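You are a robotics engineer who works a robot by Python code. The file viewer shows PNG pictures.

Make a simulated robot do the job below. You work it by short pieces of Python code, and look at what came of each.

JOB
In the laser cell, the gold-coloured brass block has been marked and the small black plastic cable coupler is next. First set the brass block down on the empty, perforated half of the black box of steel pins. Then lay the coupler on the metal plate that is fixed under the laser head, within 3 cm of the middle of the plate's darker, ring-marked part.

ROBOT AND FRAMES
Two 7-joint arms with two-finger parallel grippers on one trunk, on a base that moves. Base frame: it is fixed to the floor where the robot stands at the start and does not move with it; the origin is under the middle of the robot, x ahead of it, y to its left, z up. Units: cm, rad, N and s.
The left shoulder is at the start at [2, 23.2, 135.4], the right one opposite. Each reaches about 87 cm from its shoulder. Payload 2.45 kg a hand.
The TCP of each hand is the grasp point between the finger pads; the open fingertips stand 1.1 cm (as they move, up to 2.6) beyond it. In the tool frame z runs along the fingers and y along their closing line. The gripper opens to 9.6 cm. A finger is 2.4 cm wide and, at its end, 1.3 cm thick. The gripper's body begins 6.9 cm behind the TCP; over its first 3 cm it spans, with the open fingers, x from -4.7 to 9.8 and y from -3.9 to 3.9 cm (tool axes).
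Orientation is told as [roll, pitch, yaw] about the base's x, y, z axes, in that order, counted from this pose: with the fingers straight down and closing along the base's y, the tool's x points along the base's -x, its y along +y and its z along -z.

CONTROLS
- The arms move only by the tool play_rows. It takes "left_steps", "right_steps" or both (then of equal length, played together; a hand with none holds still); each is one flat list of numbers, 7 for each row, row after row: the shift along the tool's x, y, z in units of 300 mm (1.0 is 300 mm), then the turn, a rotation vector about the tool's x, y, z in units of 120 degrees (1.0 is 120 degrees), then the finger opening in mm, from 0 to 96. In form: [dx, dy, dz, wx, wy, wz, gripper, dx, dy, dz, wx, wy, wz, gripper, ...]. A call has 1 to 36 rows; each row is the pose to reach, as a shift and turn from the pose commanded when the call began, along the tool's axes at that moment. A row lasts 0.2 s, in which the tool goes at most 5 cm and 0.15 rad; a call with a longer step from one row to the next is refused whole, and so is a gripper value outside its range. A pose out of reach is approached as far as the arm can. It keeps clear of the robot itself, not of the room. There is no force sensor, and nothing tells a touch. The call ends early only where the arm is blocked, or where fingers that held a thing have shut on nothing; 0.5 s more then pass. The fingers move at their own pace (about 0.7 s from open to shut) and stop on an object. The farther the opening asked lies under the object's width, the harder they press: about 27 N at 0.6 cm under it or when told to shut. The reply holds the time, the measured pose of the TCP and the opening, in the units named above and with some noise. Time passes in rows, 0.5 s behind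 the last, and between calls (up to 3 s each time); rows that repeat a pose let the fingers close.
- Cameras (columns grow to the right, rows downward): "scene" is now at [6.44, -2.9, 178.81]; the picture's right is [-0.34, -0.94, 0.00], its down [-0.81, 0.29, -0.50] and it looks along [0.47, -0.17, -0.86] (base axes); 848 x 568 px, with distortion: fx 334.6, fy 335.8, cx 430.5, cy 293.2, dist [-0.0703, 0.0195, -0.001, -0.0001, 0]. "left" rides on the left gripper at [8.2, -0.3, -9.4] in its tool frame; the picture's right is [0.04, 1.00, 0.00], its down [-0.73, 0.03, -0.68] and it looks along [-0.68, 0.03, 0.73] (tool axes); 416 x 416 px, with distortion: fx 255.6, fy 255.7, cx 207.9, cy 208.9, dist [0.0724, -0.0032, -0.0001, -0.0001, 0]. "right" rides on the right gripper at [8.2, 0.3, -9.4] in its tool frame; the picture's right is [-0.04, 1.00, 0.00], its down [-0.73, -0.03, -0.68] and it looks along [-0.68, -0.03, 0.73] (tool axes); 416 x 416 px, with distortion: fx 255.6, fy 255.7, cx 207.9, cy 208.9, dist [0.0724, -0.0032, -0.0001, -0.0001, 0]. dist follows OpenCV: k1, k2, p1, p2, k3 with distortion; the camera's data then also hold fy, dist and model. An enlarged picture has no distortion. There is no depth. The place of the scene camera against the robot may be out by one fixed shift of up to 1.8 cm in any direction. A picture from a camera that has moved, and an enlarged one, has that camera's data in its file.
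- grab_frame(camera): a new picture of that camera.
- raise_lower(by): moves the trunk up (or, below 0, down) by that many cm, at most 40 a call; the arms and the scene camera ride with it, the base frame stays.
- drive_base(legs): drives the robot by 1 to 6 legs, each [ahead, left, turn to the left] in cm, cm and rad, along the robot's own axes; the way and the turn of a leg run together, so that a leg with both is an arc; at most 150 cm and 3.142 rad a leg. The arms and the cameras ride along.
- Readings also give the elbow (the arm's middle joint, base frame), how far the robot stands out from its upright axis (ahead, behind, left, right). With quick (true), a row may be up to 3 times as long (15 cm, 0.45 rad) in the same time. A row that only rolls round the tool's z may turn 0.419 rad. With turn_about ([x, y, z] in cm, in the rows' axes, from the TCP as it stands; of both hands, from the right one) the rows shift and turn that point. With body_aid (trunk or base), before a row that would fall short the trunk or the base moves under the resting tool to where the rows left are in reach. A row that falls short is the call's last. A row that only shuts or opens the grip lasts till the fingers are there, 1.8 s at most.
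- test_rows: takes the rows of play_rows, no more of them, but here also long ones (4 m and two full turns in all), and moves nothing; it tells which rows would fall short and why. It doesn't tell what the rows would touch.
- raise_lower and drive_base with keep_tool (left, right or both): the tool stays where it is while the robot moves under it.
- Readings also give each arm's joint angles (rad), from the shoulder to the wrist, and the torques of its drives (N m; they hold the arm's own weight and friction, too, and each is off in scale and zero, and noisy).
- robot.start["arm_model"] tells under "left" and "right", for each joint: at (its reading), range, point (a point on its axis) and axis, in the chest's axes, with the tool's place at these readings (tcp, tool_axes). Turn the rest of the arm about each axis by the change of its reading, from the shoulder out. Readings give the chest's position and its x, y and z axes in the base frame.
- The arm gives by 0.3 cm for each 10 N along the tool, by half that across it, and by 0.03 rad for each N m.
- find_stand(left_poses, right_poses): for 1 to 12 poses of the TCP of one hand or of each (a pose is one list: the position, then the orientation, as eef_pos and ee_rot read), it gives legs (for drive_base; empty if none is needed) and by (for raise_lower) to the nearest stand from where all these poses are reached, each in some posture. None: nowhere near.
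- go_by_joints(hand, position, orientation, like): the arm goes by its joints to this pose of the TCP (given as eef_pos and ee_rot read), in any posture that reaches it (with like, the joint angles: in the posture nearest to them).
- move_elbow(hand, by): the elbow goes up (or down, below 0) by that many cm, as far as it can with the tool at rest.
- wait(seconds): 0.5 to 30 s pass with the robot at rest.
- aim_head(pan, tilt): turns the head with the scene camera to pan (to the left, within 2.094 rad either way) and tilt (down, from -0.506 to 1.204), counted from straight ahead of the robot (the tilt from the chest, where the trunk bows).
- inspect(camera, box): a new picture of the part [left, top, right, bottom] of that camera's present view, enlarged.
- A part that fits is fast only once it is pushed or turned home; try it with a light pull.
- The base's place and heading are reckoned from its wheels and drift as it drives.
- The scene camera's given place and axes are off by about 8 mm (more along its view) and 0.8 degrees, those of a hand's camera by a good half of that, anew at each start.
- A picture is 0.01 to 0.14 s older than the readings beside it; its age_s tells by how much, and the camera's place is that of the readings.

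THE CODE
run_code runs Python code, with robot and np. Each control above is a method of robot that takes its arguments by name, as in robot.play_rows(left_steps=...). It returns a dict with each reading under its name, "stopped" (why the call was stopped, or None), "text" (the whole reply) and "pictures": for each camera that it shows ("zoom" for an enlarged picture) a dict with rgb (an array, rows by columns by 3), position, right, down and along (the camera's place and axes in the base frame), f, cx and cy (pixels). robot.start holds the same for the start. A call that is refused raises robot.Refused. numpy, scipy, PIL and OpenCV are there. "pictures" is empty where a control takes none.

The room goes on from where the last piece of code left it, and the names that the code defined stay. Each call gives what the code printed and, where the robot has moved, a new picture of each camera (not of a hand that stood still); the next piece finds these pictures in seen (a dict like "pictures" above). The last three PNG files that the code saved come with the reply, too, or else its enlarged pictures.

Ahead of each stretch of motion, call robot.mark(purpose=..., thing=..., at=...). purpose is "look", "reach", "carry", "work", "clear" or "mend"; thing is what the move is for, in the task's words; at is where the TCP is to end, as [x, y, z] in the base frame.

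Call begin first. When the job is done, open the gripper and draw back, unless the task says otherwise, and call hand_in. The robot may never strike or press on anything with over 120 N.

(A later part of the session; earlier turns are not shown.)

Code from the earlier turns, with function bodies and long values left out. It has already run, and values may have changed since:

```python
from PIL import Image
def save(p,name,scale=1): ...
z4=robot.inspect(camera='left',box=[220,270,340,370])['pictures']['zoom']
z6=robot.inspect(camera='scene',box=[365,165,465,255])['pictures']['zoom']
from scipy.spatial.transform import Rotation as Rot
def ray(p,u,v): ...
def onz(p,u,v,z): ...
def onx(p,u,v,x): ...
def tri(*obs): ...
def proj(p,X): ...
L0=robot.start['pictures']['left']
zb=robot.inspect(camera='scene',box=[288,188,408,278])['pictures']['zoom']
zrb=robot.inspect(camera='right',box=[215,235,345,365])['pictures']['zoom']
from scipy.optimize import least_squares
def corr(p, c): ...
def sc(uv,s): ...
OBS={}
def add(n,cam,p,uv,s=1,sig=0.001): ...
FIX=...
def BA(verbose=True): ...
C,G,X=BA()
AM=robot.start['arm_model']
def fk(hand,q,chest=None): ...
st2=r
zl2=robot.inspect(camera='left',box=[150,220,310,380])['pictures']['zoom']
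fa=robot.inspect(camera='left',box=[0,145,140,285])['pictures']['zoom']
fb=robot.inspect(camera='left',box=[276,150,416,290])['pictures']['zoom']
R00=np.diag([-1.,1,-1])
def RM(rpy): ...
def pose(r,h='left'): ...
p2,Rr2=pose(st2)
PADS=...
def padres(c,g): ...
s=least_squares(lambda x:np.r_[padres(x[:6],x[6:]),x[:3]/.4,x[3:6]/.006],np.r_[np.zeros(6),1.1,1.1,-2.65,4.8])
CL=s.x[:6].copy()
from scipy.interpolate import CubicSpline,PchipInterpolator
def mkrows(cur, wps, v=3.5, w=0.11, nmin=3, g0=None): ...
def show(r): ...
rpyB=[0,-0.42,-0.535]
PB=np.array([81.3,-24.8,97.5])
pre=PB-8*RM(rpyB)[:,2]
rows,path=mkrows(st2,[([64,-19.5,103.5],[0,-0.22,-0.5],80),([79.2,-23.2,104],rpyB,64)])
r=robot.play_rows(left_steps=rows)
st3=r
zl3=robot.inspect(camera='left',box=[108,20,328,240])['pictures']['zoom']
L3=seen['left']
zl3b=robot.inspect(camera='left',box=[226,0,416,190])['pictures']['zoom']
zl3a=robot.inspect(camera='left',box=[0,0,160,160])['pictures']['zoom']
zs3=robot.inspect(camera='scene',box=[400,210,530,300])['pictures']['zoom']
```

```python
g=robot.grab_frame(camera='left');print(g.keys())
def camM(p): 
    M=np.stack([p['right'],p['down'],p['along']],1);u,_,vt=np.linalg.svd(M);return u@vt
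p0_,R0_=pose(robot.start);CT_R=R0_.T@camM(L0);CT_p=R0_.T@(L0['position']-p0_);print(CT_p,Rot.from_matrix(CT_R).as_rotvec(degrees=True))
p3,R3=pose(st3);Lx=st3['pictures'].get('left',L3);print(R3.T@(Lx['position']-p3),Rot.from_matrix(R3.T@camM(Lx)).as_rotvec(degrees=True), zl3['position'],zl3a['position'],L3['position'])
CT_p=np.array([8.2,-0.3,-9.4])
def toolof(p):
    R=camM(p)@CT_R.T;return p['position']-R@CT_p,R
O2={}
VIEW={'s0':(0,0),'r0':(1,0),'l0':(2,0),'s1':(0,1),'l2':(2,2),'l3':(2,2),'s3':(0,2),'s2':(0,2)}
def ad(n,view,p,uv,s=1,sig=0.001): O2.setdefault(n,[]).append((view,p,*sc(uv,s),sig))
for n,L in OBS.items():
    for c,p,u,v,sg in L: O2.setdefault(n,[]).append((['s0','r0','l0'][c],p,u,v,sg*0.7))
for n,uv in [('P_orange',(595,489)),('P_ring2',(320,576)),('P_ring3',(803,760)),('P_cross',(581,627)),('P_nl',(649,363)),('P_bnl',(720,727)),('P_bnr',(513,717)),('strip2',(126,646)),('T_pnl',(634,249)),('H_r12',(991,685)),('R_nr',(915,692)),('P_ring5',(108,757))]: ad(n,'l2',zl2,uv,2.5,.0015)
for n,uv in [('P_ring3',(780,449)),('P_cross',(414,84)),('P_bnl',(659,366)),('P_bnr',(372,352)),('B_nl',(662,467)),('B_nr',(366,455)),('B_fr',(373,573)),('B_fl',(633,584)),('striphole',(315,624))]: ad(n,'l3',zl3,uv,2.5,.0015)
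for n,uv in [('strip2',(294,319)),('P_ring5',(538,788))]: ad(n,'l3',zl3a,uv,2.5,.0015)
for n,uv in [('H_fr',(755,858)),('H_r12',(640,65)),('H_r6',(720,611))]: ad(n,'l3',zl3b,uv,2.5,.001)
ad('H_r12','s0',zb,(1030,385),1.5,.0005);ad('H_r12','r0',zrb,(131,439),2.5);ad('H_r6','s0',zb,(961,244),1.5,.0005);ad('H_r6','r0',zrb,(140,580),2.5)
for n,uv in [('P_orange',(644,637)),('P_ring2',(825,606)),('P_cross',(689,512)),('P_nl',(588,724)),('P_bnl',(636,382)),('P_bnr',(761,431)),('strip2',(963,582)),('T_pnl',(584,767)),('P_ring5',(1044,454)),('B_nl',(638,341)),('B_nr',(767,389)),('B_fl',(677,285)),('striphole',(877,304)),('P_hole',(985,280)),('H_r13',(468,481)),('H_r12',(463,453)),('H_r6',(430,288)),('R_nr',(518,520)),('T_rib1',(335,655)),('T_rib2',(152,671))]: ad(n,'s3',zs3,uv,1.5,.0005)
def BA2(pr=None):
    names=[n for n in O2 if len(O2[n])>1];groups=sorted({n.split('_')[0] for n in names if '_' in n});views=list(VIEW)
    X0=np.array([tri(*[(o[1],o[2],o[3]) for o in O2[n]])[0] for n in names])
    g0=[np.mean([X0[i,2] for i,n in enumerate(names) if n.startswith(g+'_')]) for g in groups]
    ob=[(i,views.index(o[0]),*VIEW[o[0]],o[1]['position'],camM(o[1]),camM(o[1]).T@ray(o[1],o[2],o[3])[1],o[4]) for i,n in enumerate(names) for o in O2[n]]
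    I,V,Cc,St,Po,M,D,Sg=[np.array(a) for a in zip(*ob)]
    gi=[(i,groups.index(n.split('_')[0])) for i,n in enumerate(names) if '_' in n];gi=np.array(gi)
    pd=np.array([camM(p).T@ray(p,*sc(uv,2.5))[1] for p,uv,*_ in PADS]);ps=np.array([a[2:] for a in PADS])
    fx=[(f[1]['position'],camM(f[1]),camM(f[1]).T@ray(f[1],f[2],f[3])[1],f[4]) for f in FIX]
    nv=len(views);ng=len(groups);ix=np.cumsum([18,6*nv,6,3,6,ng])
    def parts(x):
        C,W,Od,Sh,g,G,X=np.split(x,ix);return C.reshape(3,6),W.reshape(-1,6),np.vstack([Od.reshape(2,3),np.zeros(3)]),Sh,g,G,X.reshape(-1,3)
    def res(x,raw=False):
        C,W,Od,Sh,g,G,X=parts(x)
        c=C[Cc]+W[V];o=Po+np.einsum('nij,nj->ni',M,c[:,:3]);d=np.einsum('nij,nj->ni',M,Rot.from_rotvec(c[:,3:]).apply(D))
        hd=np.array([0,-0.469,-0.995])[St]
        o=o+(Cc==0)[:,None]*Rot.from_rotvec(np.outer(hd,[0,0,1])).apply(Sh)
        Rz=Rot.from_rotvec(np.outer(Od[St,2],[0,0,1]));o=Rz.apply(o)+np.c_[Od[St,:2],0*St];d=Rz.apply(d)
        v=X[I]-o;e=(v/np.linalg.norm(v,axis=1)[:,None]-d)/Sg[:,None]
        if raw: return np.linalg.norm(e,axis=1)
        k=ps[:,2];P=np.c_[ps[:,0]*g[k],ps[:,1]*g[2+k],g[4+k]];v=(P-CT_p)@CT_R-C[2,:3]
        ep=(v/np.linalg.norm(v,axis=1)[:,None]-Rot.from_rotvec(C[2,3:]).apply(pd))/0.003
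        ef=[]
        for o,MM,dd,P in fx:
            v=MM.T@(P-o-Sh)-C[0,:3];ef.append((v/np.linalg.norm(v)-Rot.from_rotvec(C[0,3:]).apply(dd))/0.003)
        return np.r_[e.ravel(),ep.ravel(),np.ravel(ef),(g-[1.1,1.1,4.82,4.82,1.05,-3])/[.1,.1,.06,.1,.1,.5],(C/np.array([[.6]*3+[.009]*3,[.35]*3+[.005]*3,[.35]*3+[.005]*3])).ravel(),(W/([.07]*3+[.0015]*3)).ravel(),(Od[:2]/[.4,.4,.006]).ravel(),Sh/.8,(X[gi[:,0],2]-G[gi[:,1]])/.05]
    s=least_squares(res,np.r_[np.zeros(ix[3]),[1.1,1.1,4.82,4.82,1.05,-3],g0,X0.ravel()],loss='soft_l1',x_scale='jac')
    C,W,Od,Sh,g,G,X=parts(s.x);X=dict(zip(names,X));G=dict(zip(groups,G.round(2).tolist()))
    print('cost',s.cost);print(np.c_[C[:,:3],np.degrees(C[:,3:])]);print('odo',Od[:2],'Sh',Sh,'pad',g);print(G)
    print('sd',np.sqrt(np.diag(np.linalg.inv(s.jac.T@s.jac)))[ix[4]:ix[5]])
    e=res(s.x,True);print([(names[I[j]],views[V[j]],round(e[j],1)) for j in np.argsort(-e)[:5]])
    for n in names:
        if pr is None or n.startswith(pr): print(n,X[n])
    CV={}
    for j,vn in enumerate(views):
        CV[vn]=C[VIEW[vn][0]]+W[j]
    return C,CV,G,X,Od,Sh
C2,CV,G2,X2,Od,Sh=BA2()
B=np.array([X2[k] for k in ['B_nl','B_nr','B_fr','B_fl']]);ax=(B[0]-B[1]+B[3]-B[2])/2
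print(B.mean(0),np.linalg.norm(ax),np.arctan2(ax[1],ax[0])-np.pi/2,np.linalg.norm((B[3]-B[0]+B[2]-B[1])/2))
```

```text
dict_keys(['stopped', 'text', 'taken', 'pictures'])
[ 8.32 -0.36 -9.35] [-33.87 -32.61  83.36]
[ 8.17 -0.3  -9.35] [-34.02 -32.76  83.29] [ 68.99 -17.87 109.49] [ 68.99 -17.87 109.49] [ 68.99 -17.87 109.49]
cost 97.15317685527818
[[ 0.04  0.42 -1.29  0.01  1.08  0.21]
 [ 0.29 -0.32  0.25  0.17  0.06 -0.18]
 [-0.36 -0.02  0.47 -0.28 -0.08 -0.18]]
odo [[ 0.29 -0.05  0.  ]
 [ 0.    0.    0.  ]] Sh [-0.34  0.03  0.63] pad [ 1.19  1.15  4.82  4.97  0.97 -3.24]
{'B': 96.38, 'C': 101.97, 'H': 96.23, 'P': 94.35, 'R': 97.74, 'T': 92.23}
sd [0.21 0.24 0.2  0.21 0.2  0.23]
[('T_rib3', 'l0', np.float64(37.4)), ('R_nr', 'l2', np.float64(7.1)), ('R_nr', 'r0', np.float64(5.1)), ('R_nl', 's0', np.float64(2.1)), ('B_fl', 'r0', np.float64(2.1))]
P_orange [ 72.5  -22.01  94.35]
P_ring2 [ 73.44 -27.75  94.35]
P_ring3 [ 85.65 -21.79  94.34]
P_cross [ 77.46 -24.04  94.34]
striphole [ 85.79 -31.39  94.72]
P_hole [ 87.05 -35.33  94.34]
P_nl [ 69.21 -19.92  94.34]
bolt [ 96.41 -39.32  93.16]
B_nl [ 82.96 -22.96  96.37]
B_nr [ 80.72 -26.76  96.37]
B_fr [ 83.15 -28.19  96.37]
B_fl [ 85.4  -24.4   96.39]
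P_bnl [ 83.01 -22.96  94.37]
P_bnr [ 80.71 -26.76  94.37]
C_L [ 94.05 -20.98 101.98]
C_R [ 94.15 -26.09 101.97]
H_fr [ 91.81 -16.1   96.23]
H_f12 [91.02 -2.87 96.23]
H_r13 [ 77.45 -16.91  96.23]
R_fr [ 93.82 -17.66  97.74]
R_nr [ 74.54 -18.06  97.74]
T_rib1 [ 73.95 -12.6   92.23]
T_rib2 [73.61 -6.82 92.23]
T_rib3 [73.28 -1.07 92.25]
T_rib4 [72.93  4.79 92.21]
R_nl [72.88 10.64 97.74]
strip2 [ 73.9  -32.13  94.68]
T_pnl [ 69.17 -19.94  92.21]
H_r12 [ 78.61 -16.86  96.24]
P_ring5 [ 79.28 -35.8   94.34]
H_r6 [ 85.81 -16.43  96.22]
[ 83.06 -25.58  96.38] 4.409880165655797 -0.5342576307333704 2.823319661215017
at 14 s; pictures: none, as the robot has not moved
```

```python
def toolray(p,uv,s):
    d=camM(p).T@ray(p,*sc(uv,s))[1];return CT_p+CT_R@C2[2,:3],CT_R@Rot.from_rotvec(C2[2,3:]).apply(d)
def ony(p,uv,s,y):
    o,d=toolray(p,uv,s);return o+d*(y-o[1])/d[1]
for uv,y in [((203,612),-3.19),((825,637),3.19),((226,795),-3.19),((774,812),3.19),((101,900),-3.3),((947,925),3.3)]: print(ony(zl3,uv,2.5,y))
for p,uv,sx,sy,k in PADS: print('open',ony(p,uv,2.5,sy*(4.82+.11*k)))
```

```text
[ 1.27 -3.19  1.98]
[1.28 3.19 1.91]
[-1.13 -3.19  1.98]
[-1.16  3.19  2.03]
[ 1.19 -3.3  -2.19]
[ 1.24  3.3  -2.24]
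open [ 1.2  -4.82  0.97]
open [-1.21 -4.82  0.97]
open [ 1.23 -4.93 -3.31]
open [-1.07 -4.93 -3.29]
open [1.2  4.82 0.96]
open [-1.18  4.82  0.96]
open [ 1.2   4.93 -3.29]
open [-1.09  4.93 -3.28]
at 14 s; pictures: none, as the robot has not moved
```

```python
rpyB=[0,-0.35,-0.534];GB=np.array([82.55,-25.27,97.4])
rows,path=mkrows(st3,[(GB,rpyB,58)],v=2.5)
r=robot.play_rows(left_steps=rows);show(r);st4=r
zl4=robot.inspect(camera='left',box=[128,110,308,290])['pictures']['zoom'];save(zl4,'zl4.png',2.5)
zs4=robot.inspect(camera='scene',box=[435,215,515,275])['pictures']['zoom'];save(zs4,'zs4.png')
print(proj(corr(zl4,C2[2]),[X2[k] for k in ['P_bnl','P_bnr','B_nl','B_nr','B_fr','B_fl']])*2.5+.75)
```

```text
stopped None t 15.8
[82.59, -25.39, 97.31] [-0.002, -0.354, -0.535] grip 5.93 elbow [57.94, 4.09, 112.47]
[0.792, 0.969, -0.525, 1.29, 0.895, -1.447, 0.503] [16.12, 11.3, 4.17, 3.82, -0.41, 0.5, 0.21] [5.96, -8.03, 125.23]
[[803.   171.78]
 [273.17 146.36]
 [822.32 366.58]
 [254.43 345.03]
 [280.49 520.1 ]
 [746.28 538.17]]
at 16 s; pictures: scene, left, zl4.png, zs4.png
```

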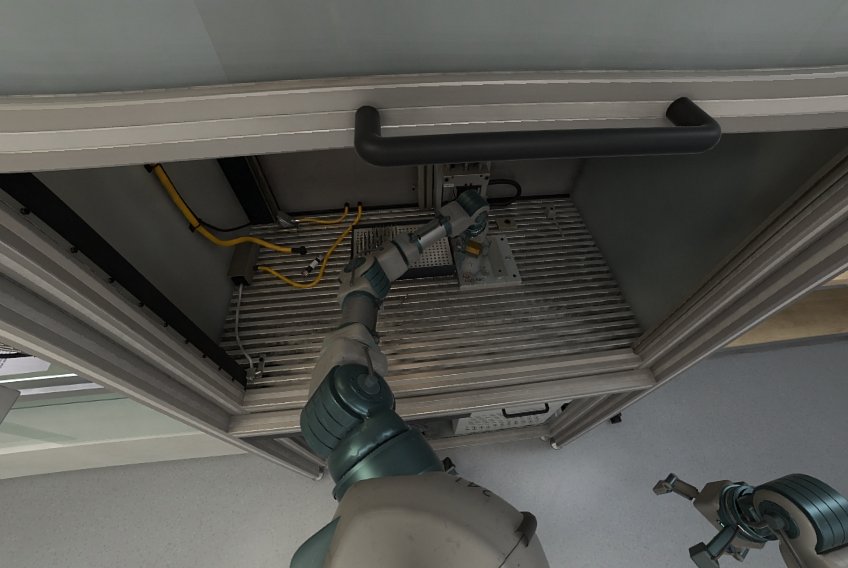

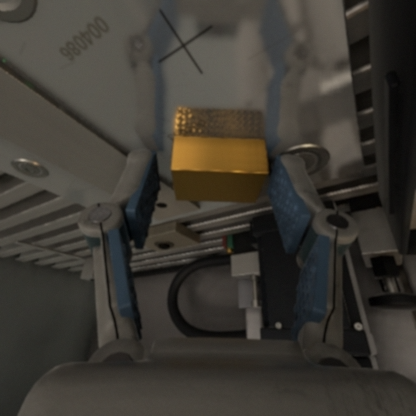

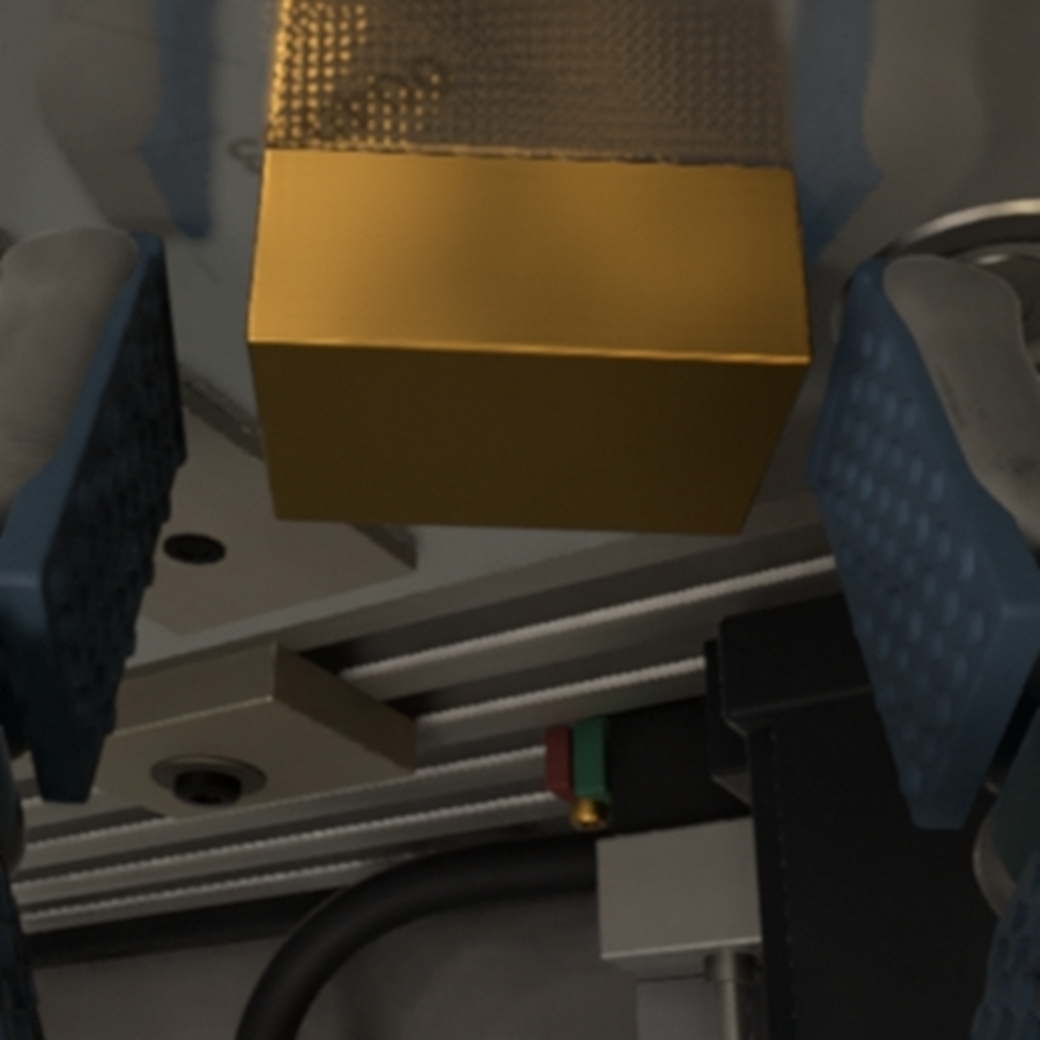

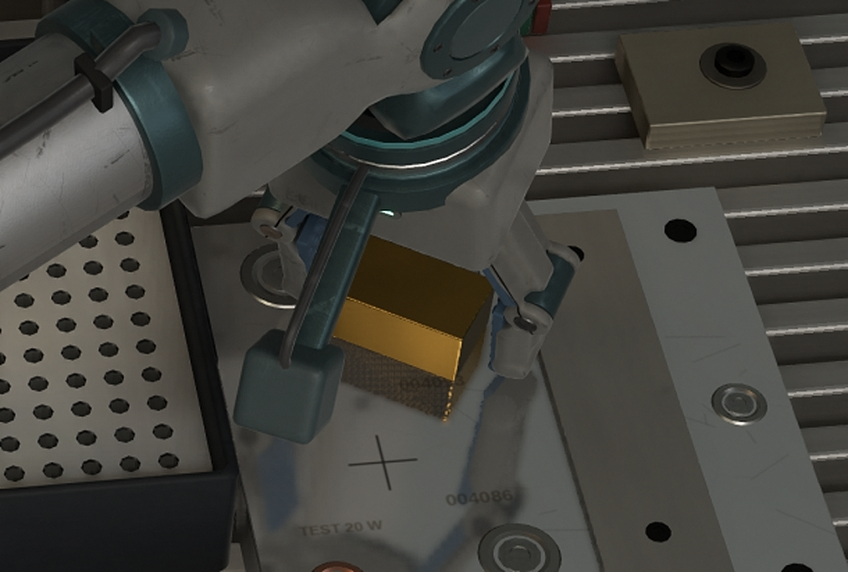

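```python
zc4=robot.inspect(camera='scene',box=[275,235,355,295])['pictures']['zoom']
r=robot.play_rows(left_steps=[0,0.12/30,0,0,0,0,34]*3);show(r);st5=r
zl5=robot.inspect(camera='left',box=[128,110,308,290])['pictures']['zoom']
if 3.9<r['left_grip_width']<4.6 and not r['stopped']:
    g5=np.array(r['left_eef_pos']);PL=np.array([83.3,-10.3,g5[2]+1.9])
    robot.mark(purpose='carry',thing='brass block',at=PL.tolist())
    rows,path=mkrows(r,[(g5+[0,0,3.2],rpyB,34),(g5+[0.1,2.2,5.7],rpyB,34),([83.1,-13,g5[2]+5.7],rpyB,34),(PL+[0,0,1.8],rpyB,34)],v=2.5,g0=34)
    print(path[:,:3])
    r=robot.play_rows(left_steps=rows);show(r);st6=r
    zl6=robot.inspect(camera='left',box=[128,110,308,290])['pictures']['zoom']
    zl6b=robot.inspect(camera='left',box=[58,0,358,300])['pictures']['zoom'];save(zl6b,'zl6b.png',2.5)
    Image.fromarray(np.hstack([zl5['rgb'],zl6['rgb']]).astype(np.uint8)).save('cmp.png')
    zs6=robot.inspect(camera='scene',box=[345,195,485,295])['pictures']['zoom'];save(zs6,'zs6.png')
```

```text
stopped None t 16.5
[82.68, -25.36, 97.24] [-0.002, -0.354, -0.535] grip 4.5 elbow [58.18, 4.6, 112.49]
[0.789, 0.972, -0.524, 1.29, 0.899, -1.445, 0.499] [16.86, 10.55, 4.67, 3.38, -0.35, 0.27, 0.19] [5.94, -8.04, 125.23]
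[[ 82.68 -25.36  98.08]
 [ 82.68 -25.36  99.67]
 [ 82.71 -24.82 101.74]
 [ 82.79 -23.   102.94]
 [ 82.85 -21.03 102.94]
 [ 82.91 -18.74 102.94]
 [ 82.98 -16.35 102.94]
 [ 83.05 -14.09 102.94]
 [ 83.15 -12.14 102.66]
 [ 83.25 -10.88 101.54]
 [ 83.3  -10.3  100.94]]
stopped None t 19.1
[83.35, -10.24, 100.91] [0.003, -0.348, -0.535] grip 4.5 elbow [56.99, 18.27, 121.96]
[0.337, 1.477, -0.358, 1.529, 1.318, -1.222, 0.485] [11.31, 18.04, 7.44, 0.16, -0.49, 0.45, 0.23] [5.94, -7.99, 125.3]
at 19 s; pictures: scene, left, zl6b.png, cmp.png, zs6.png
```

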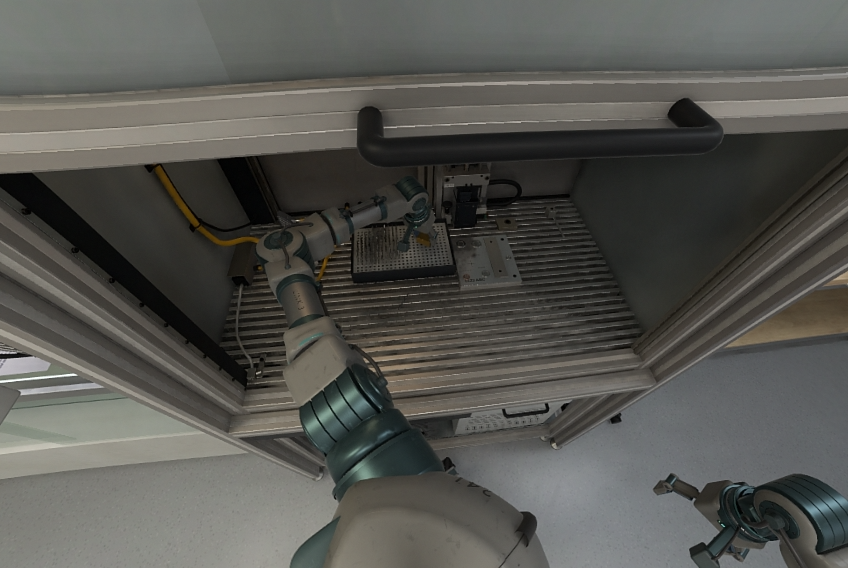

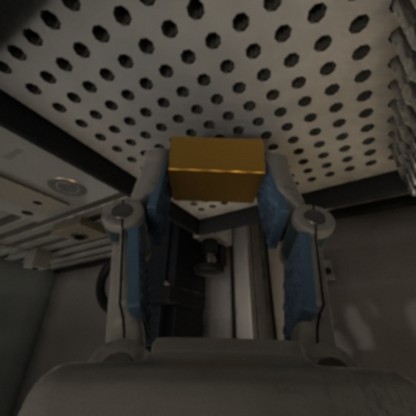

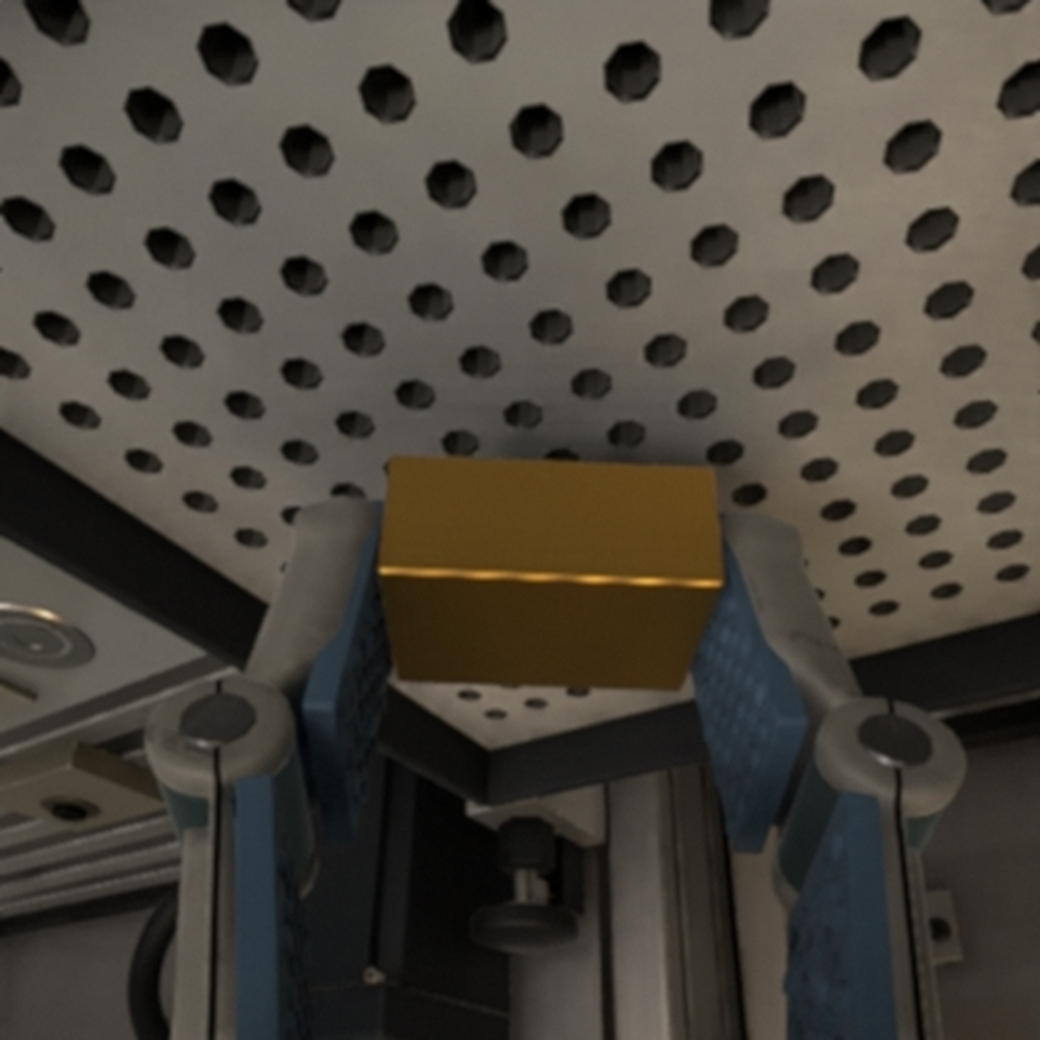

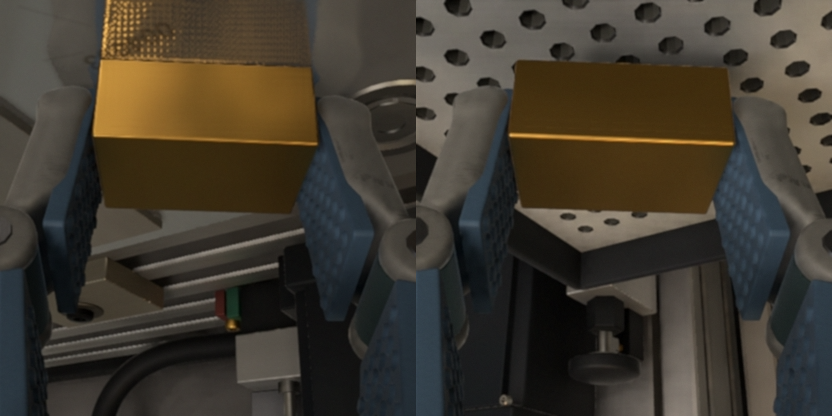

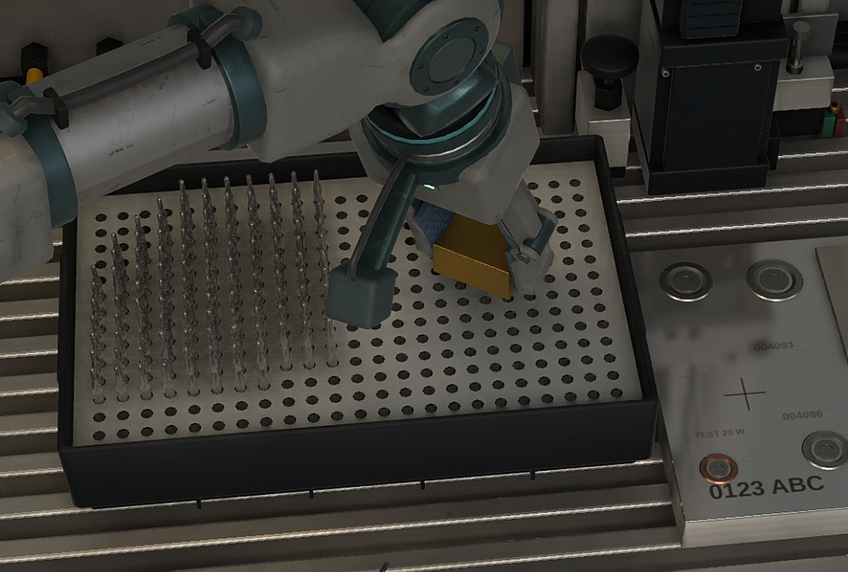

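```python
def cs(p):  # scene picture, present stand
    q=corr(p,CV['s3']);q['position']=q['position']+Rot.from_rotvec([0,0,-0.995]).apply(Sh);return q
def cl(p): return corr(p,C2[2])
save(zc4,'zc4.png')
zw=robot.inspect(camera='scene',box=[100,220,340,450])['pictures']['zoom'];q=dict(zw);q['rgb']=np.clip(255*(zw['rgb']/255.)**0.65,0,255);save(q,'zw.png',1.5)
zpl=robot.inspect(camera='scene',box=[440,228,535,298])['pictures']['zoom'];save(zpl,'zpl.png')
def chest(r): return np.array(r['chest position']),np.array(r['chest axes']).T
def swivel(r):
    P,_=fk('left',r['left_joint angles'],chest(r));S,E,W=P[1],P[3],P[5]
    u=(W-S)/np.linalg.norm(W-S);dn=np.array([0,0,-1.]);dn-=u*(dn@u);dn/=np.linalg.norm(dn);lf=np.cross(u,dn)
    e=E-S;return np.degrees(np.arctan2(e@lf,e@dn)).round(1),np.linalg.norm(W-S).round(1),S,E,W,P[-1]
for s_ in [robot.start,st2,st3,st4,st5,st6]: print(swivel(s_))
```

```text
(np.float64(50.7), np.float64(52.9), array([  2.02,  23.35, 135.37]), array([ 27.86,  34.49, 115.5 ]), array([ 52.08,  14.53, 120.82]), array([ 52.15,  14.5 , 100.16]))
(np.float64(70.2), np.float64(34.5), array([ 26.14,   3.4 , 125.48]), array([ 56.55,  14.09, 113.32]), array([ 53.76, -16.72, 120.82]), array([ 53.82, -16.78, 100.16]))
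(np.float64(64.1), np.float64(50.4), array([ 26.34,   3.42, 125.28]), array([ 58.64,   9.27, 114.81]), array([ 71.65, -18.52, 123.26]), array([ 78.87, -22.82, 104.39]))
(np.float64(60.3), np.float64(56.4), array([ 26.36,   3.41, 125.28]), array([ 58.28,   4.5 , 112.36]), array([ 76.42, -21.25, 116.93]), array([ 82.61, -24.99,  97.58]))
(np.float64(60.4), np.float64(56.4), array([ 26.34,   3.39, 125.29]), array([ 58.26,   4.6 , 112.38]), array([ 76.47, -21.12, 116.89]), array([ 82.63, -24.87,  97.53]))
(np.float64(87.8), np.float64(51.9), array([ 26.34,   3.44, 125.33]), array([ 57.15,  18.51, 122.09]), array([ 77.09,  -6.25, 120.69]), array([ 83.22,  -9.86, 101.29]))
at 19 s; pictures: zc4.png, zw.png, zpl.png
```

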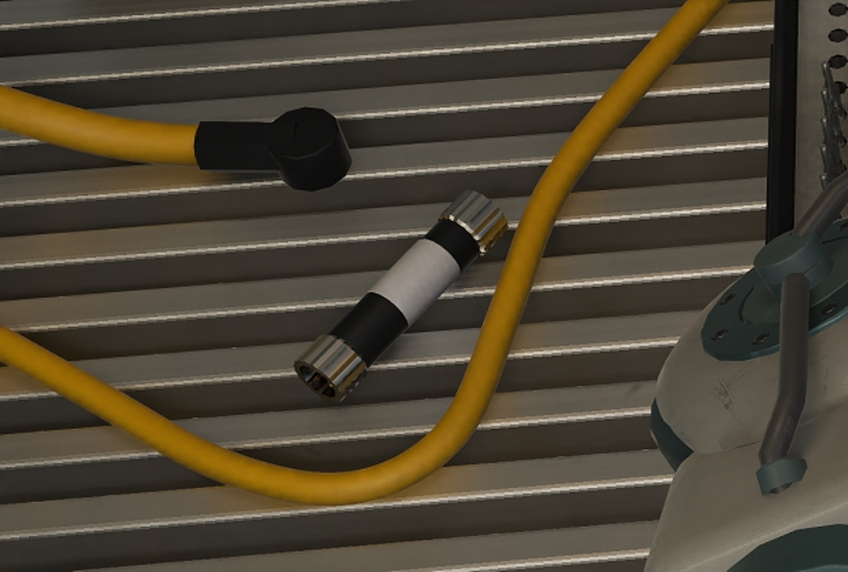

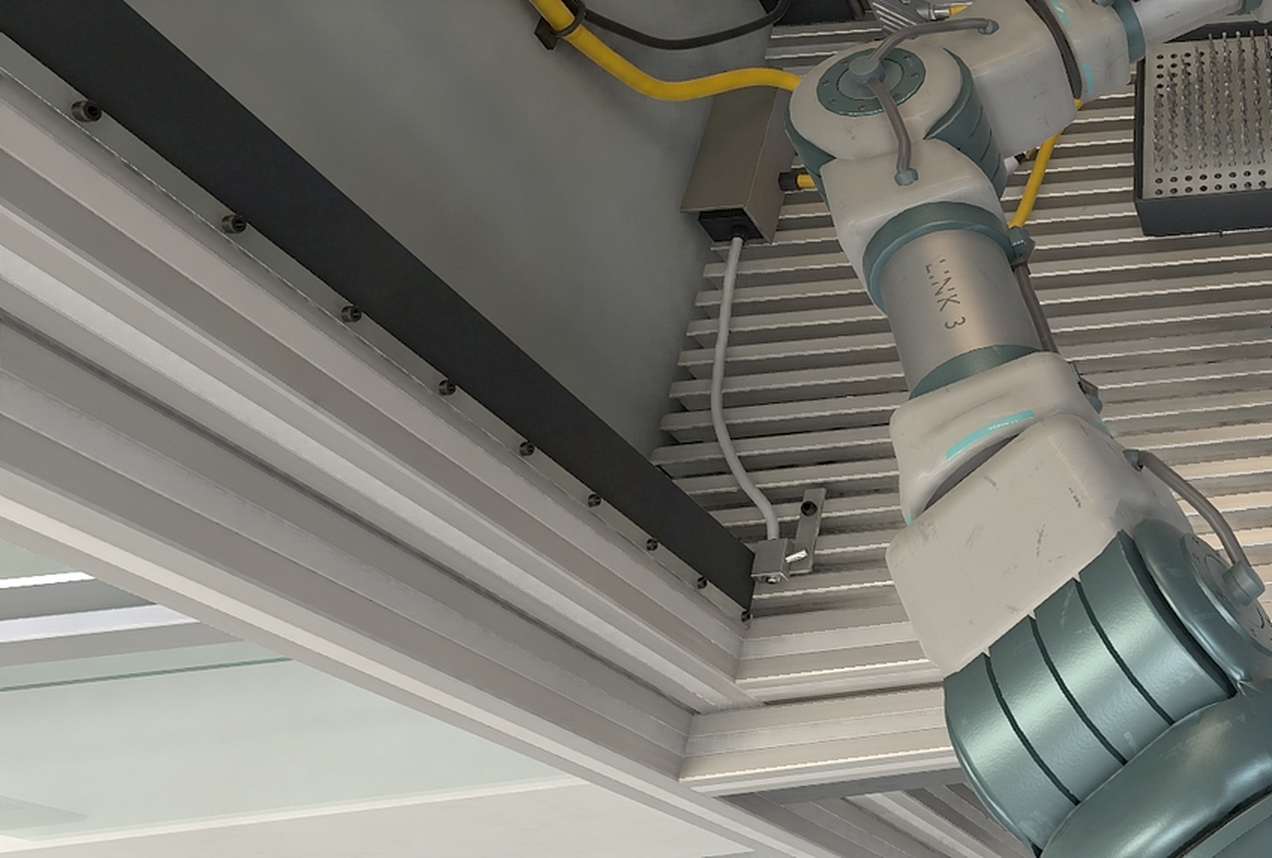

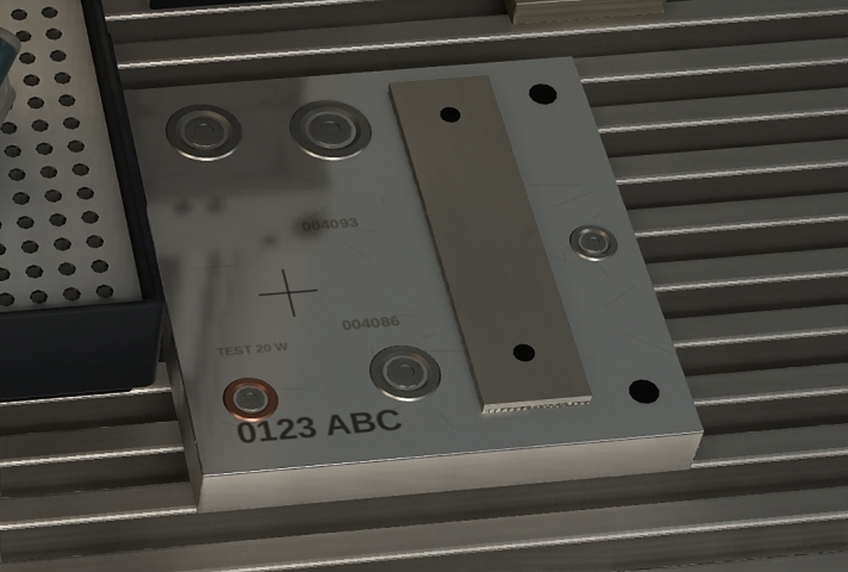

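```python
for n,uv in [('strip foot in',(755,585)),('strip foot',(750,617)),('post',(737,680)),('post front',(680,778)),('wall',(660,430)),('wall',(700,290))]: print(n,onz(cs(zw),*sc(uv,1.5),92.2))
for n,uv,z in [('nl',(203,476),94.35),('fl',(125,90),94.35),('fr',(572,58),94.35),('nr',(702,431),94.35),('strip nl',(482,405),94.7),('strip fl',(388,83),94.7),('r1',(250,398),94.35),('r2',(404,371),94.35),('r3',(203,131),94.35),('r4',(330,128),94.35),('cross',(288,293),94.35)]: print(n,onz(cs(zpl),*uv,z))
print('fl from hand',onz(cl(zl3b),*sc((512,667),2.5),94.35))
for n,uv in [('near end',(316,381)),('far end',(485,206)),('body l',(333,332)),('body r',(369,367)),('body l2',(438,220)),('body r2',(478,256)),('nut l',(464,193)),('nut r',(508,226))]: print(n,onz(cs(zc4),*uv,93.3))
for uv in [(545,200),(520,270),(495,345),(465,420),(400,475)]: print('cable',onz(cs(zc4),*uv,92.75))
print('plug',onz(cs(zc4),320,165,92.3),onz(cs(zc4),305,133,94.5))
print(tri((cs(zc4),316,381),(cl(z4),*sc((522,337),2))))
```

```text
strip foot in [44.72 35.54 92.2 ]
strip foot [42.48 35.29 92.2 ]
post [38.28 35.03 92.2 ]
post front [32.36 36.93 92.2 ]
wall [57.16 45.63 92.2 ]
wall [69.8  46.31 92.2 ]
nl [ 69.2  -19.93  94.35]
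fl [ 88.08 -18.99  94.35]
fr [ 88.97 -36.88  94.35]
nr [ 70.27 -37.96  94.35]
strip nl [ 71.57 -30.19  94.7 ]
strip fl [ 87.62 -29.26  94.7 ]
r1 [ 72.58 -22.01  94.35]
r2 [ 73.53 -27.74  94.35]
r3 [ 85.74 -21.8   94.35]
r4 [ 85.66 -26.74  94.35]
cross [ 77.42 -24.02  94.35]
fl from hand [ 88.2  -18.88  94.35]
near end [76.54 26.11 93.3 ]
far end [83.63 21.79 93.3 ]
body l [78.52 25.89 93.3 ]
body r [77.02 24.54 93.3 ]
body l2 [83.1  23.23 93.3 ]
body r2 [81.48 21.74 93.3 ]
nut l [84.24 22.55 93.3 ]
nut r [82.72 20.93 93.3 ]
cable [84.3  20.06 92.75]
cable [81.29 20.51 92.75]
cable [78.18 20.91 92.75]
cable [75.18 21.46 92.75]
cable [73.12 23.17 92.75]
plug [86.66 27.88 92.3 ] [86.05 27.62 94.5 ]
(array([77.21, 26.41, 92.49]), [0.05, 0.05])
at 19 s; pictures: none, as the robot has not moved
```

```python
RNG=np.array(AM['left']['range']);MID=RNG.mean(1);HR=(RNG[:,1]-RNG[:,0])/2
def jac(q,ch):
    P,R=fk('left',q,ch);J=np.zeros((6,7))
    for i in range(7):
        qq=np.array(q,float);qq[i]+=1e-5;P2,R2=fk('left',qq,ch)
        J[:3,i]=(P2[-1]-P[-1])/1e-5/100;J[3:,i]=Rot.from_matrix(R2@np.linalg.inv(R)).as_rotvec()/1e-5
    return P,R,J
def ik(q,p,R,ch,it=6):
    q=np.array(q,float)
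    for _ in range(it):
        P,Rq,J=jac(q,ch);e=np.r_[(p-P[-1])/100,Rot.from_matrix(R@Rq.T).as_rotvec()];q+=np.linalg.pinv(J)@e
    return q
def track(q,a,b,ch,n=15):
    pa,Ra=fk('left',q,ch);pa=pa[-1];pb,Rb=a,b;rv=Rot.from_matrix(Rb@Ra.T).as_rotvec()
    for t in np.linspace(0,1,n+1)[1:]: q=ik(q,pa+(pb-pa)*t,Rot.from_rotvec(rv*t).as_matrix()@Ra,ch,3)
    return q
def sw(q,r): return swivel({**r,'left_joint angles':q})
for a,b in [(st2,st3),(st3,st4),(st5,st6)]:
    Pb,Rb=fk('left',b['left_joint angles'],chest(b))
    q=track(a['left_joint angles'],Pb[-1],Rb,chest(b));print(q,b['left_joint angles'],swivel(a)[0],sw(q,b)[0],swivel(b)[0])
def family(q,ch,n=14,h=0.12):
    P,R,J=jac(q,ch);out=[np.array(q,float)]
    for sg in (1,-1):
        qq=np.array(q,float);prev=sg*np.linalg.svd(J)[2][-1]
        for _ in range(n):
            nn=np.linalg.svd(jac(qq,ch)[2])[2][-1];nn*=np.sign(nn@prev);prev=nn;qq=ik(qq+h*nn,P[-1],R,ch,3)
            out=out+[qq] if sg>0 else [qq]+out
    return out
for s_ in [st3,st4,st6]:
    print('--',swivel(s_)[0])
    for q in family(s_['left_joint angles'],chest(s_),5,0.25):
        J=jac(q,chest(s_))[2];print(sw(q,s_)[0],q,round((((q-MID)/HR)**2).sum(),3),round(np.abs((q-MID)/HR).max(),3),round(np.linalg.svd(J)[1][-1],4))
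```

```text
[ 0.7   1.09 -0.39  1.6   0.93 -1.57  0.64] [0.726, 1.121, -0.456, 1.6, 0.965, -1.543, 0.658] 70.2 61.4 64.1
[ 0.79  0.97 -0.53  1.29  0.9  -1.44  0.5 ] [0.792, 0.969, -0.525, 1.29, 0.895, -1.447, 0.503] 64.1 60.5 60.3
[ 0.31  1.47 -0.32  1.53  1.31 -1.23  0.48] [0.337, 1.477, -0.358, 1.529, 1.318, -1.222, 0.485] 60.4 87.1 87.8
-- 64.1
18.7 [ 0.63  0.59  0.21  1.6   0.35 -1.9   0.19] 1.125 0.949 0.1627
28.2 [ 0.6   0.7   0.1   1.6   0.49 -1.85  0.31] 1.053 0.924 0.1558
37.7 [ 0.6   0.81 -0.01  1.6   0.63 -1.79  0.42] 0.987 0.891 0.1474
47.1 [ 0.61  0.93 -0.14  1.6   0.76 -1.71  0.52] 0.929 0.852 0.1388
56.1 [ 0.65  1.03 -0.29  1.6   0.87 -1.63  0.6 ] 0.886 0.81 0.1333
64.1 [ 0.73  1.12 -0.46  1.6   0.96 -1.54  0.66] 0.862 0.769 0.1343
70.8 [ 0.83  1.19 -0.64  1.6   1.04 -1.47  0.7 ] 0.861 0.732 0.1419
76.2 [ 0.96  1.24 -0.82  1.6   1.1  -1.41  0.74] 0.884 0.701 0.1522
80.7 [ 1.09  1.27 -1.01  1.6   1.15 -1.36  0.76] 0.931 0.675 0.1608
84.6 [ 1.24  1.29 -1.2   1.6   1.19 -1.31  0.79] 1.001 0.652 0.1657
88.1 [ 1.39  1.3  -1.39  1.6   1.22 -1.27  0.8 ] 1.094 0.631 0.1672
-- 60.3
92.4 [ 1.35  1.15 -1.48  1.29  1.29 -1.14  0.67] 0.954 0.576 0.1335
87.0 [ 1.22  1.14 -1.28  1.29  1.23 -1.19  0.65] 0.859 0.595 0.1346
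81.3 [ 1.1   1.12 -1.09  1.29  1.16 -1.25  0.62] 0.785 0.624 0.1335
75.0 [ 0.98  1.08 -0.9   1.29  1.08 -1.31  0.59] 0.733 0.654 0.1305
68.1 [ 0.88  1.03 -0.71  1.29  0.99 -1.38  0.55] 0.703 0.687 0.1268
60.3 [ 0.79  0.97 -0.53  1.29  0.9  -1.45  0.5 ] 0.697 0.721 0.124
51.6 [ 0.73  0.89 -0.35  1.29  0.78 -1.52  0.44] 0.711 0.756 0.1234
42.3 [ 0.69  0.8  -0.19  1.29  0.66 -1.58  0.36] 0.743 0.789 0.1251
32.6 [ 0.68  0.7  -0.04  1.29  0.52 -1.64  0.28] 0.79 0.818 0.1283
22.7 [ 0.68  0.6   0.1   1.29  0.38 -1.69  0.18] 0.848 0.842 0.1319
12.7 [ 0.7   0.5   0.23  1.29  0.23 -1.72  0.07] 0.913 0.858 0.1351
-- 87.8
43.6 [ 0.28  0.97  0.28  1.53  0.8  -1.7   0.22] 0.953 0.847 0.1229
54.3 [ 0.23  1.09  0.19  1.53  0.93 -1.6   0.3 ] 0.91 0.797 0.1035
65.0 [ 0.18  1.21  0.09  1.53  1.06 -1.49  0.38] 0.878 0.741 0.0809
75.2 [ 0.17  1.33 -0.03  1.53  1.18 -1.37  0.43] 0.857 0.683 0.06
83.1 [ 0.22  1.42 -0.17  1.53  1.27 -1.28  0.47] 0.839 0.637 0.0547
87.8 [ 0.34  1.48 -0.36  1.53  1.32 -1.22  0.48] 0.818 0.609 0.0717
90.3 [ 0.49  1.5  -0.54  1.53  1.35 -1.19  0.49] 0.809 0.594 0.0964
91.8 [ 0.66  1.52 -0.73  1.53  1.36 -1.17  0.5 ] 0.819 0.585 0.12
92.8 [ 0.83  1.52 -0.91  1.53  1.37 -1.16  0.5 ] 0.852 0.579 0.1385
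93.5 [ 1.    1.53 -1.09  1.53  1.38 -1.15  0.5 ] 0.907 0.574 0.1498
94.2 [ 1.17  1.53 -1.27  1.53  1.39 -1.14  0.5 ] 0.986 0.57 0.1549
at 19 s; pictures: none, as the robot has not moved
```

```python
POST=np.array([[44.8,35.3],[42,35.2],[38.3,35.0],[35,36.9],[32.3,36.9]])
def segd(a,b,P):
    ab=b-a;t=np.clip((P-a)@ab/(ab@ab),0,1);return np.linalg.norm(a+t[:,None]*ab-P,axis=1).min()
def sim(q,path,ch,pr=False):
    best=99;zmin=999
    for k in path:
        Pa,Ra=fk('left',q,ch);q=track(q,k[:3],RM(k[3:6]),ch,3)
        P,_=fk('left',q,ch);d=min(segd(P[1,:2],P[3,:2],POST),segd(P[3,:2],P[5,:2],POST));best=min(best,d);zmin=min(zmin,P[3,2])
        if pr: print(k[:3],q,P[3],round(d,1))
    return q,round(best,1),P[3],round(zmin,1)
GC=np.array([79.4,24.3,95.2])
for dy in [0,-8]:
  for tilt in [0.3,0.15,0,-0.12]:
    rp=[0,-tilt,-0.547];ch=chest(st6);ch=(ch[0]+[0,dy,0],ch[1])
    rows,path=mkrows(st6,[([83,-10,106.5],rpyB,60),([82,8,107],[0,-tilt/2-.1,-.54],45),(GC+[0,0,8],rp,34),(GC,rp,34)])
    print(dy,tilt,sim(st6['left_joint angles'],path,ch))
# pins' height
print(tri((cs(zs6),316,171),(corr(zrb,C2[1]),*sc((697,765),2.5))))
```

```text
0 0.3 (array([ 0.94,  2.03, -1.71,  1.39,  2.23, -0.67, -0.49]), np.float64(5.2), array([ 47.7 ,  29.51, 132.47]), np.float64(121.7))
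0 0.15 (array([ 0.79,  1.97, -1.59,  1.31,  2.21, -0.82, -0.44]), np.float64(7.7), array([ 49.92,  27.47, 132.66]), np.float64(121.7))
0 0 (array([ 0.65,  1.9 , -1.46,  1.21,  2.19, -0.98, -0.41]), np.float64(10.3), array([ 51.98,  25.47, 131.97]), np.float64(121.7))
0 -0.12 (array([ 0.54,  1.83, -1.34,  1.11,  2.15, -1.13, -0.4 ]), np.float64(12.5), array([ 53.5 ,  23.92, 130.79]), np.float64(121.7))
-8 0.3 (array([ 1.09,  2.04, -1.88,  1.16,  2.39, -0.78, -0.79]), np.float64(12.1), array([ 46.81,  22.68, 130.44]), np.float64(130.4))
-8 0.15 (array([ 0.92,  1.96, -1.79,  1.08,  2.39, -0.89, -0.73]), np.float64(14.6), array([ 49.45,  20.36, 130.98]), np.float64(131.0))
-8 0 (array([ 0.74,  1.87, -1.67,  0.98,  2.38, -1.02, -0.7 ]), np.float64(17.2), array([ 51.85,  18.02, 130.49]), np.float64(130.5))
-8 -0.12 (array([ 0.6 ,  1.8 , -1.55,  0.87,  2.35, -1.15, -0.68]), np.float64(19.4), array([ 53.56,  16.18, 129.3 ]), np.float64(129.3))
(array([89.71, -1.76, 99.61]), [0.07, 0.07])
at 19 s; pictures: none, as the robot has not moved
```

```python
rows,path=mkrows(st6,[([83.35,-10.25,99.08],[-0.002,-0.354,-0.535],34)],v=1.0,g0=34)
r=robot.play_rows(left_steps=rows);show(r);st7=r
zl7=robot.inspect(camera='left',box=[128,110,308,290])['pictures']['zoom']
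robot.mark(purpose='clear',thing='brass block',at=[82.5,-9.8,104.5])
r=robot.play_rows(left_steps=[0,0,0,0,0,0,60]*2);show(r);st8=r
zl8=robot.inspect(camera='left',box=[128,110,308,290])['pictures']['zoom']
Image.fromarray(np.hstack([zl6['rgb'],zl7['rgb'],zl8['rgb']]).astype(np.uint8)).save('cmp.png')
```

```text
stopped None t 20.3
[83.47, -10.4, 99.22] [-0.001, -0.353, -0.535] grip 4.5 elbow [56.83, 18.27, 121.63]
[0.305, 1.468, -0.37, 1.522, 1.309, -1.169, 0.492] [11.06, 19.21, 7.02, 0.62, -0.43, 0.63, 0.28] [5.93, -8.0, 125.3]
stopped None t 21.0
[83.45, -10.38, 99.21] [-0.001, -0.353, -0.535] grip 5.94 elbow [56.83, 18.27, 121.63]
[0.305, 1.468, -0.37, 1.52, 1.311, -1.171, 0.49] [10.14, 17.64, 6.63, 0.14, -0.31, 0.54, 0.14] [5.91, -8.0, 125.3]
at 21 s; pictures: scene, left, cmp.png
```

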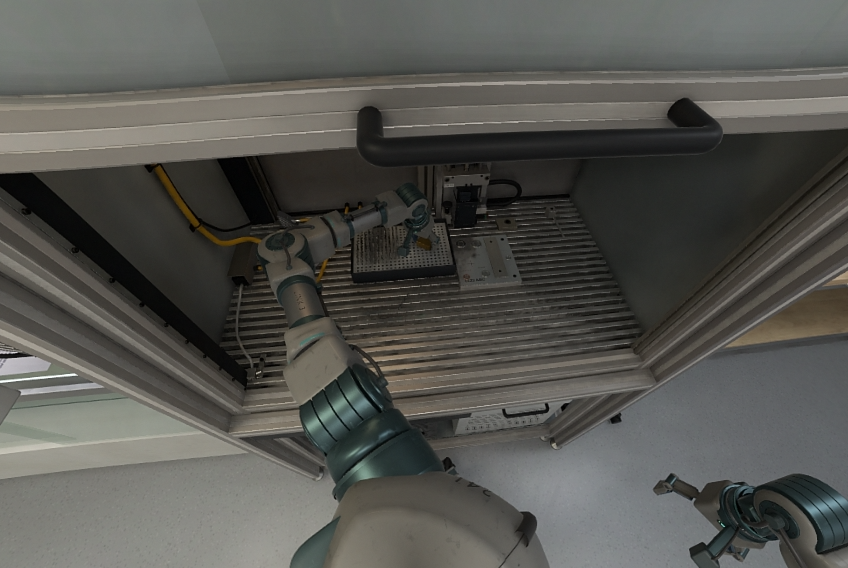

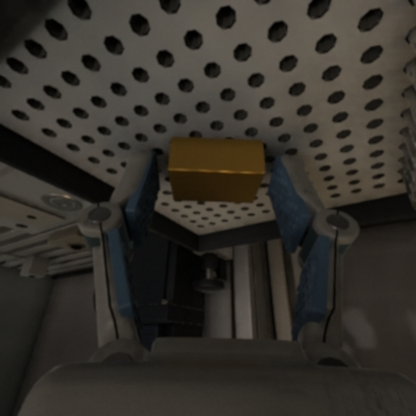

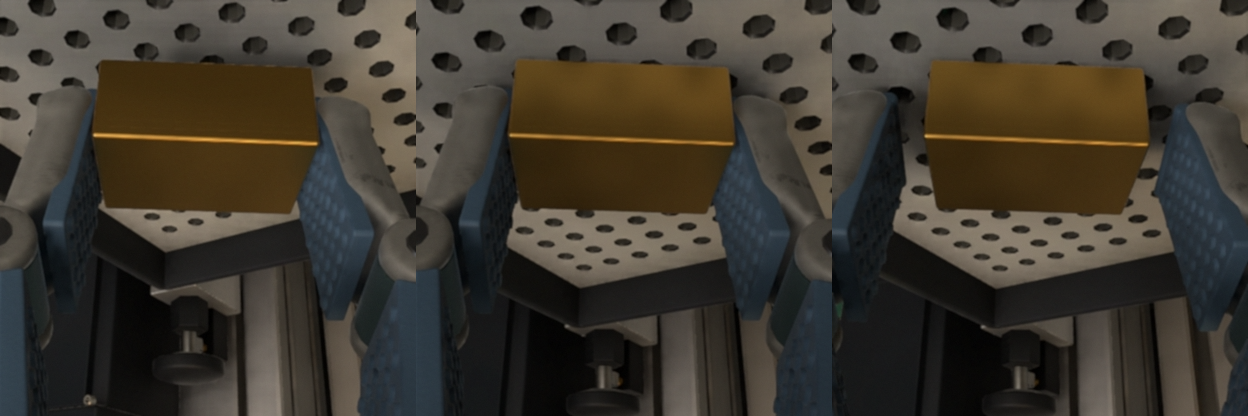

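```python
rpyC=[0,0.0,-0.547]
rows,path=mkrows(st8,[([82.9,-10.1,102.3],rpyB,60),([82.2,-7.3,104.9],[0,-0.32,-0.535],58),([81,10,105],[0,-0.1,-0.54],43),([80.1,20.5,103.8],[0,-0.01,-0.547],35),([79.6,24.2,101],rpyC,32)],v=3.3,g0=60)
print(sim(st8['left_joint angles'],path,chest(st8),True))
t=robot.test_rows(left_steps=rows);print(t['text'])
if 'every row' in t['text']:
    robot.mark(purpose='reach',thing='cable coupler',at=[79.6,24.2,95.2])
    r=robot.play_rows(left_steps=rows);show(r);st9=r
    zl9=robot.inspect(camera='left',box=[108,20,328,240])['pictures']['zoom'];save(zl9,'zl9.png',2.5)
    zs9=robot.inspect(camera='scene',box=[345,205,485,300])['pictures']['zoom'];save(zs9,'zs9.png')
```

```text
[ 83.27 -10.34 100.35] [ 0.35  1.44 -0.36  1.52  1.29 -1.23  0.48] [ 57.2   18.08 121.08] 20.9
[ 82.89 -10.09 102.36] [ 0.35  1.48 -0.35  1.54  1.32 -1.25  0.49] [ 57.13  18.54 122.38] 20.5
[ 82.31  -7.99 104.72] [ 0.3   1.63 -0.37  1.57  1.47 -1.19  0.48] [ 56.5   19.96 126.79] 19.1
[ 81.98  -5.4  104.93] [ 0.29  1.74 -0.48  1.58  1.61 -1.1   0.43] [ 55.64  20.8  130.36] 18.0
[ 81.74  -2.55 104.96] [ 0.32  1.82 -0.59  1.57  1.72 -1.06  0.35] [ 54.78  21.46 132.52] 17.0
[ 81.55   0.52 104.98] [ 0.36  1.87 -0.69  1.55  1.82 -1.05  0.26] [ 53.97  22.08 133.96] 16.1
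[ 81.38   3.7  104.99] [ 0.39  1.91 -0.78  1.52  1.89 -1.06  0.17] [ 53.23  22.66 134.94] 15.2
[ 81.21   6.89 105.  ] [ 0.42  1.95 -0.86  1.49  1.96 -1.07  0.07] [ 52.59  23.2  135.61] 14.4
[ 81.     9.97 105.  ] [ 0.45  1.97 -0.93  1.45  2.01 -1.09 -0.01] [ 52.    23.71 136.09] 13.6
[ 80.77  13.04 104.89] [ 0.48  1.99 -1.    1.41  2.06 -1.11 -0.1 ] [ 51.5   24.19 136.37] 13.0
[ 80.52  16.13 104.59] [ 0.5   2.   -1.07  1.36  2.1  -1.12 -0.19] [ 51.13  24.61 136.4 ] 12.4
[ 80.25  19.08 104.11] [ 0.53  2.01 -1.15  1.32  2.13 -1.13 -0.27] [ 50.84  25.01 136.27] 11.9
[ 79.96  21.71 103.25] [ 0.56  2.01 -1.22  1.28  2.16 -1.12 -0.34] [ 50.62  25.41 135.96] 11.5
[ 79.72  23.42 101.8 ] [ 0.58  1.99 -1.29  1.25  2.19 -1.1  -0.39] [ 50.69  25.62 135.35] 11.3
[ 79.6  24.2 101. ] [ 0.59  1.99 -1.33  1.24  2.2  -1.08 -0.41] [ 50.74  25.71 135.  ] 11.3
(array([ 0.59,  1.99, -1.33,  1.24,  2.2 , -1.08, -0.41]), np.float64(11.3), array([ 50.74,  25.71, 135.  ]), np.float64(121.1))
every row is in reach
stopped None t 24.6
[79.52, 24.38, 100.79] [-0.005, -0.003, -0.546] grip 3.15 elbow [50.18, 25.99, 134.83]
[0.62, 1.99, -1.354, 1.236, 2.199, -1.084, -0.421] [0.97, 18.25, 3.4, -4.21, -0.27, 0.03, 0.23] [5.9, -7.91, 125.27]
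at 25 s; pictures: scene, left, zl9.png, zs9.png
```

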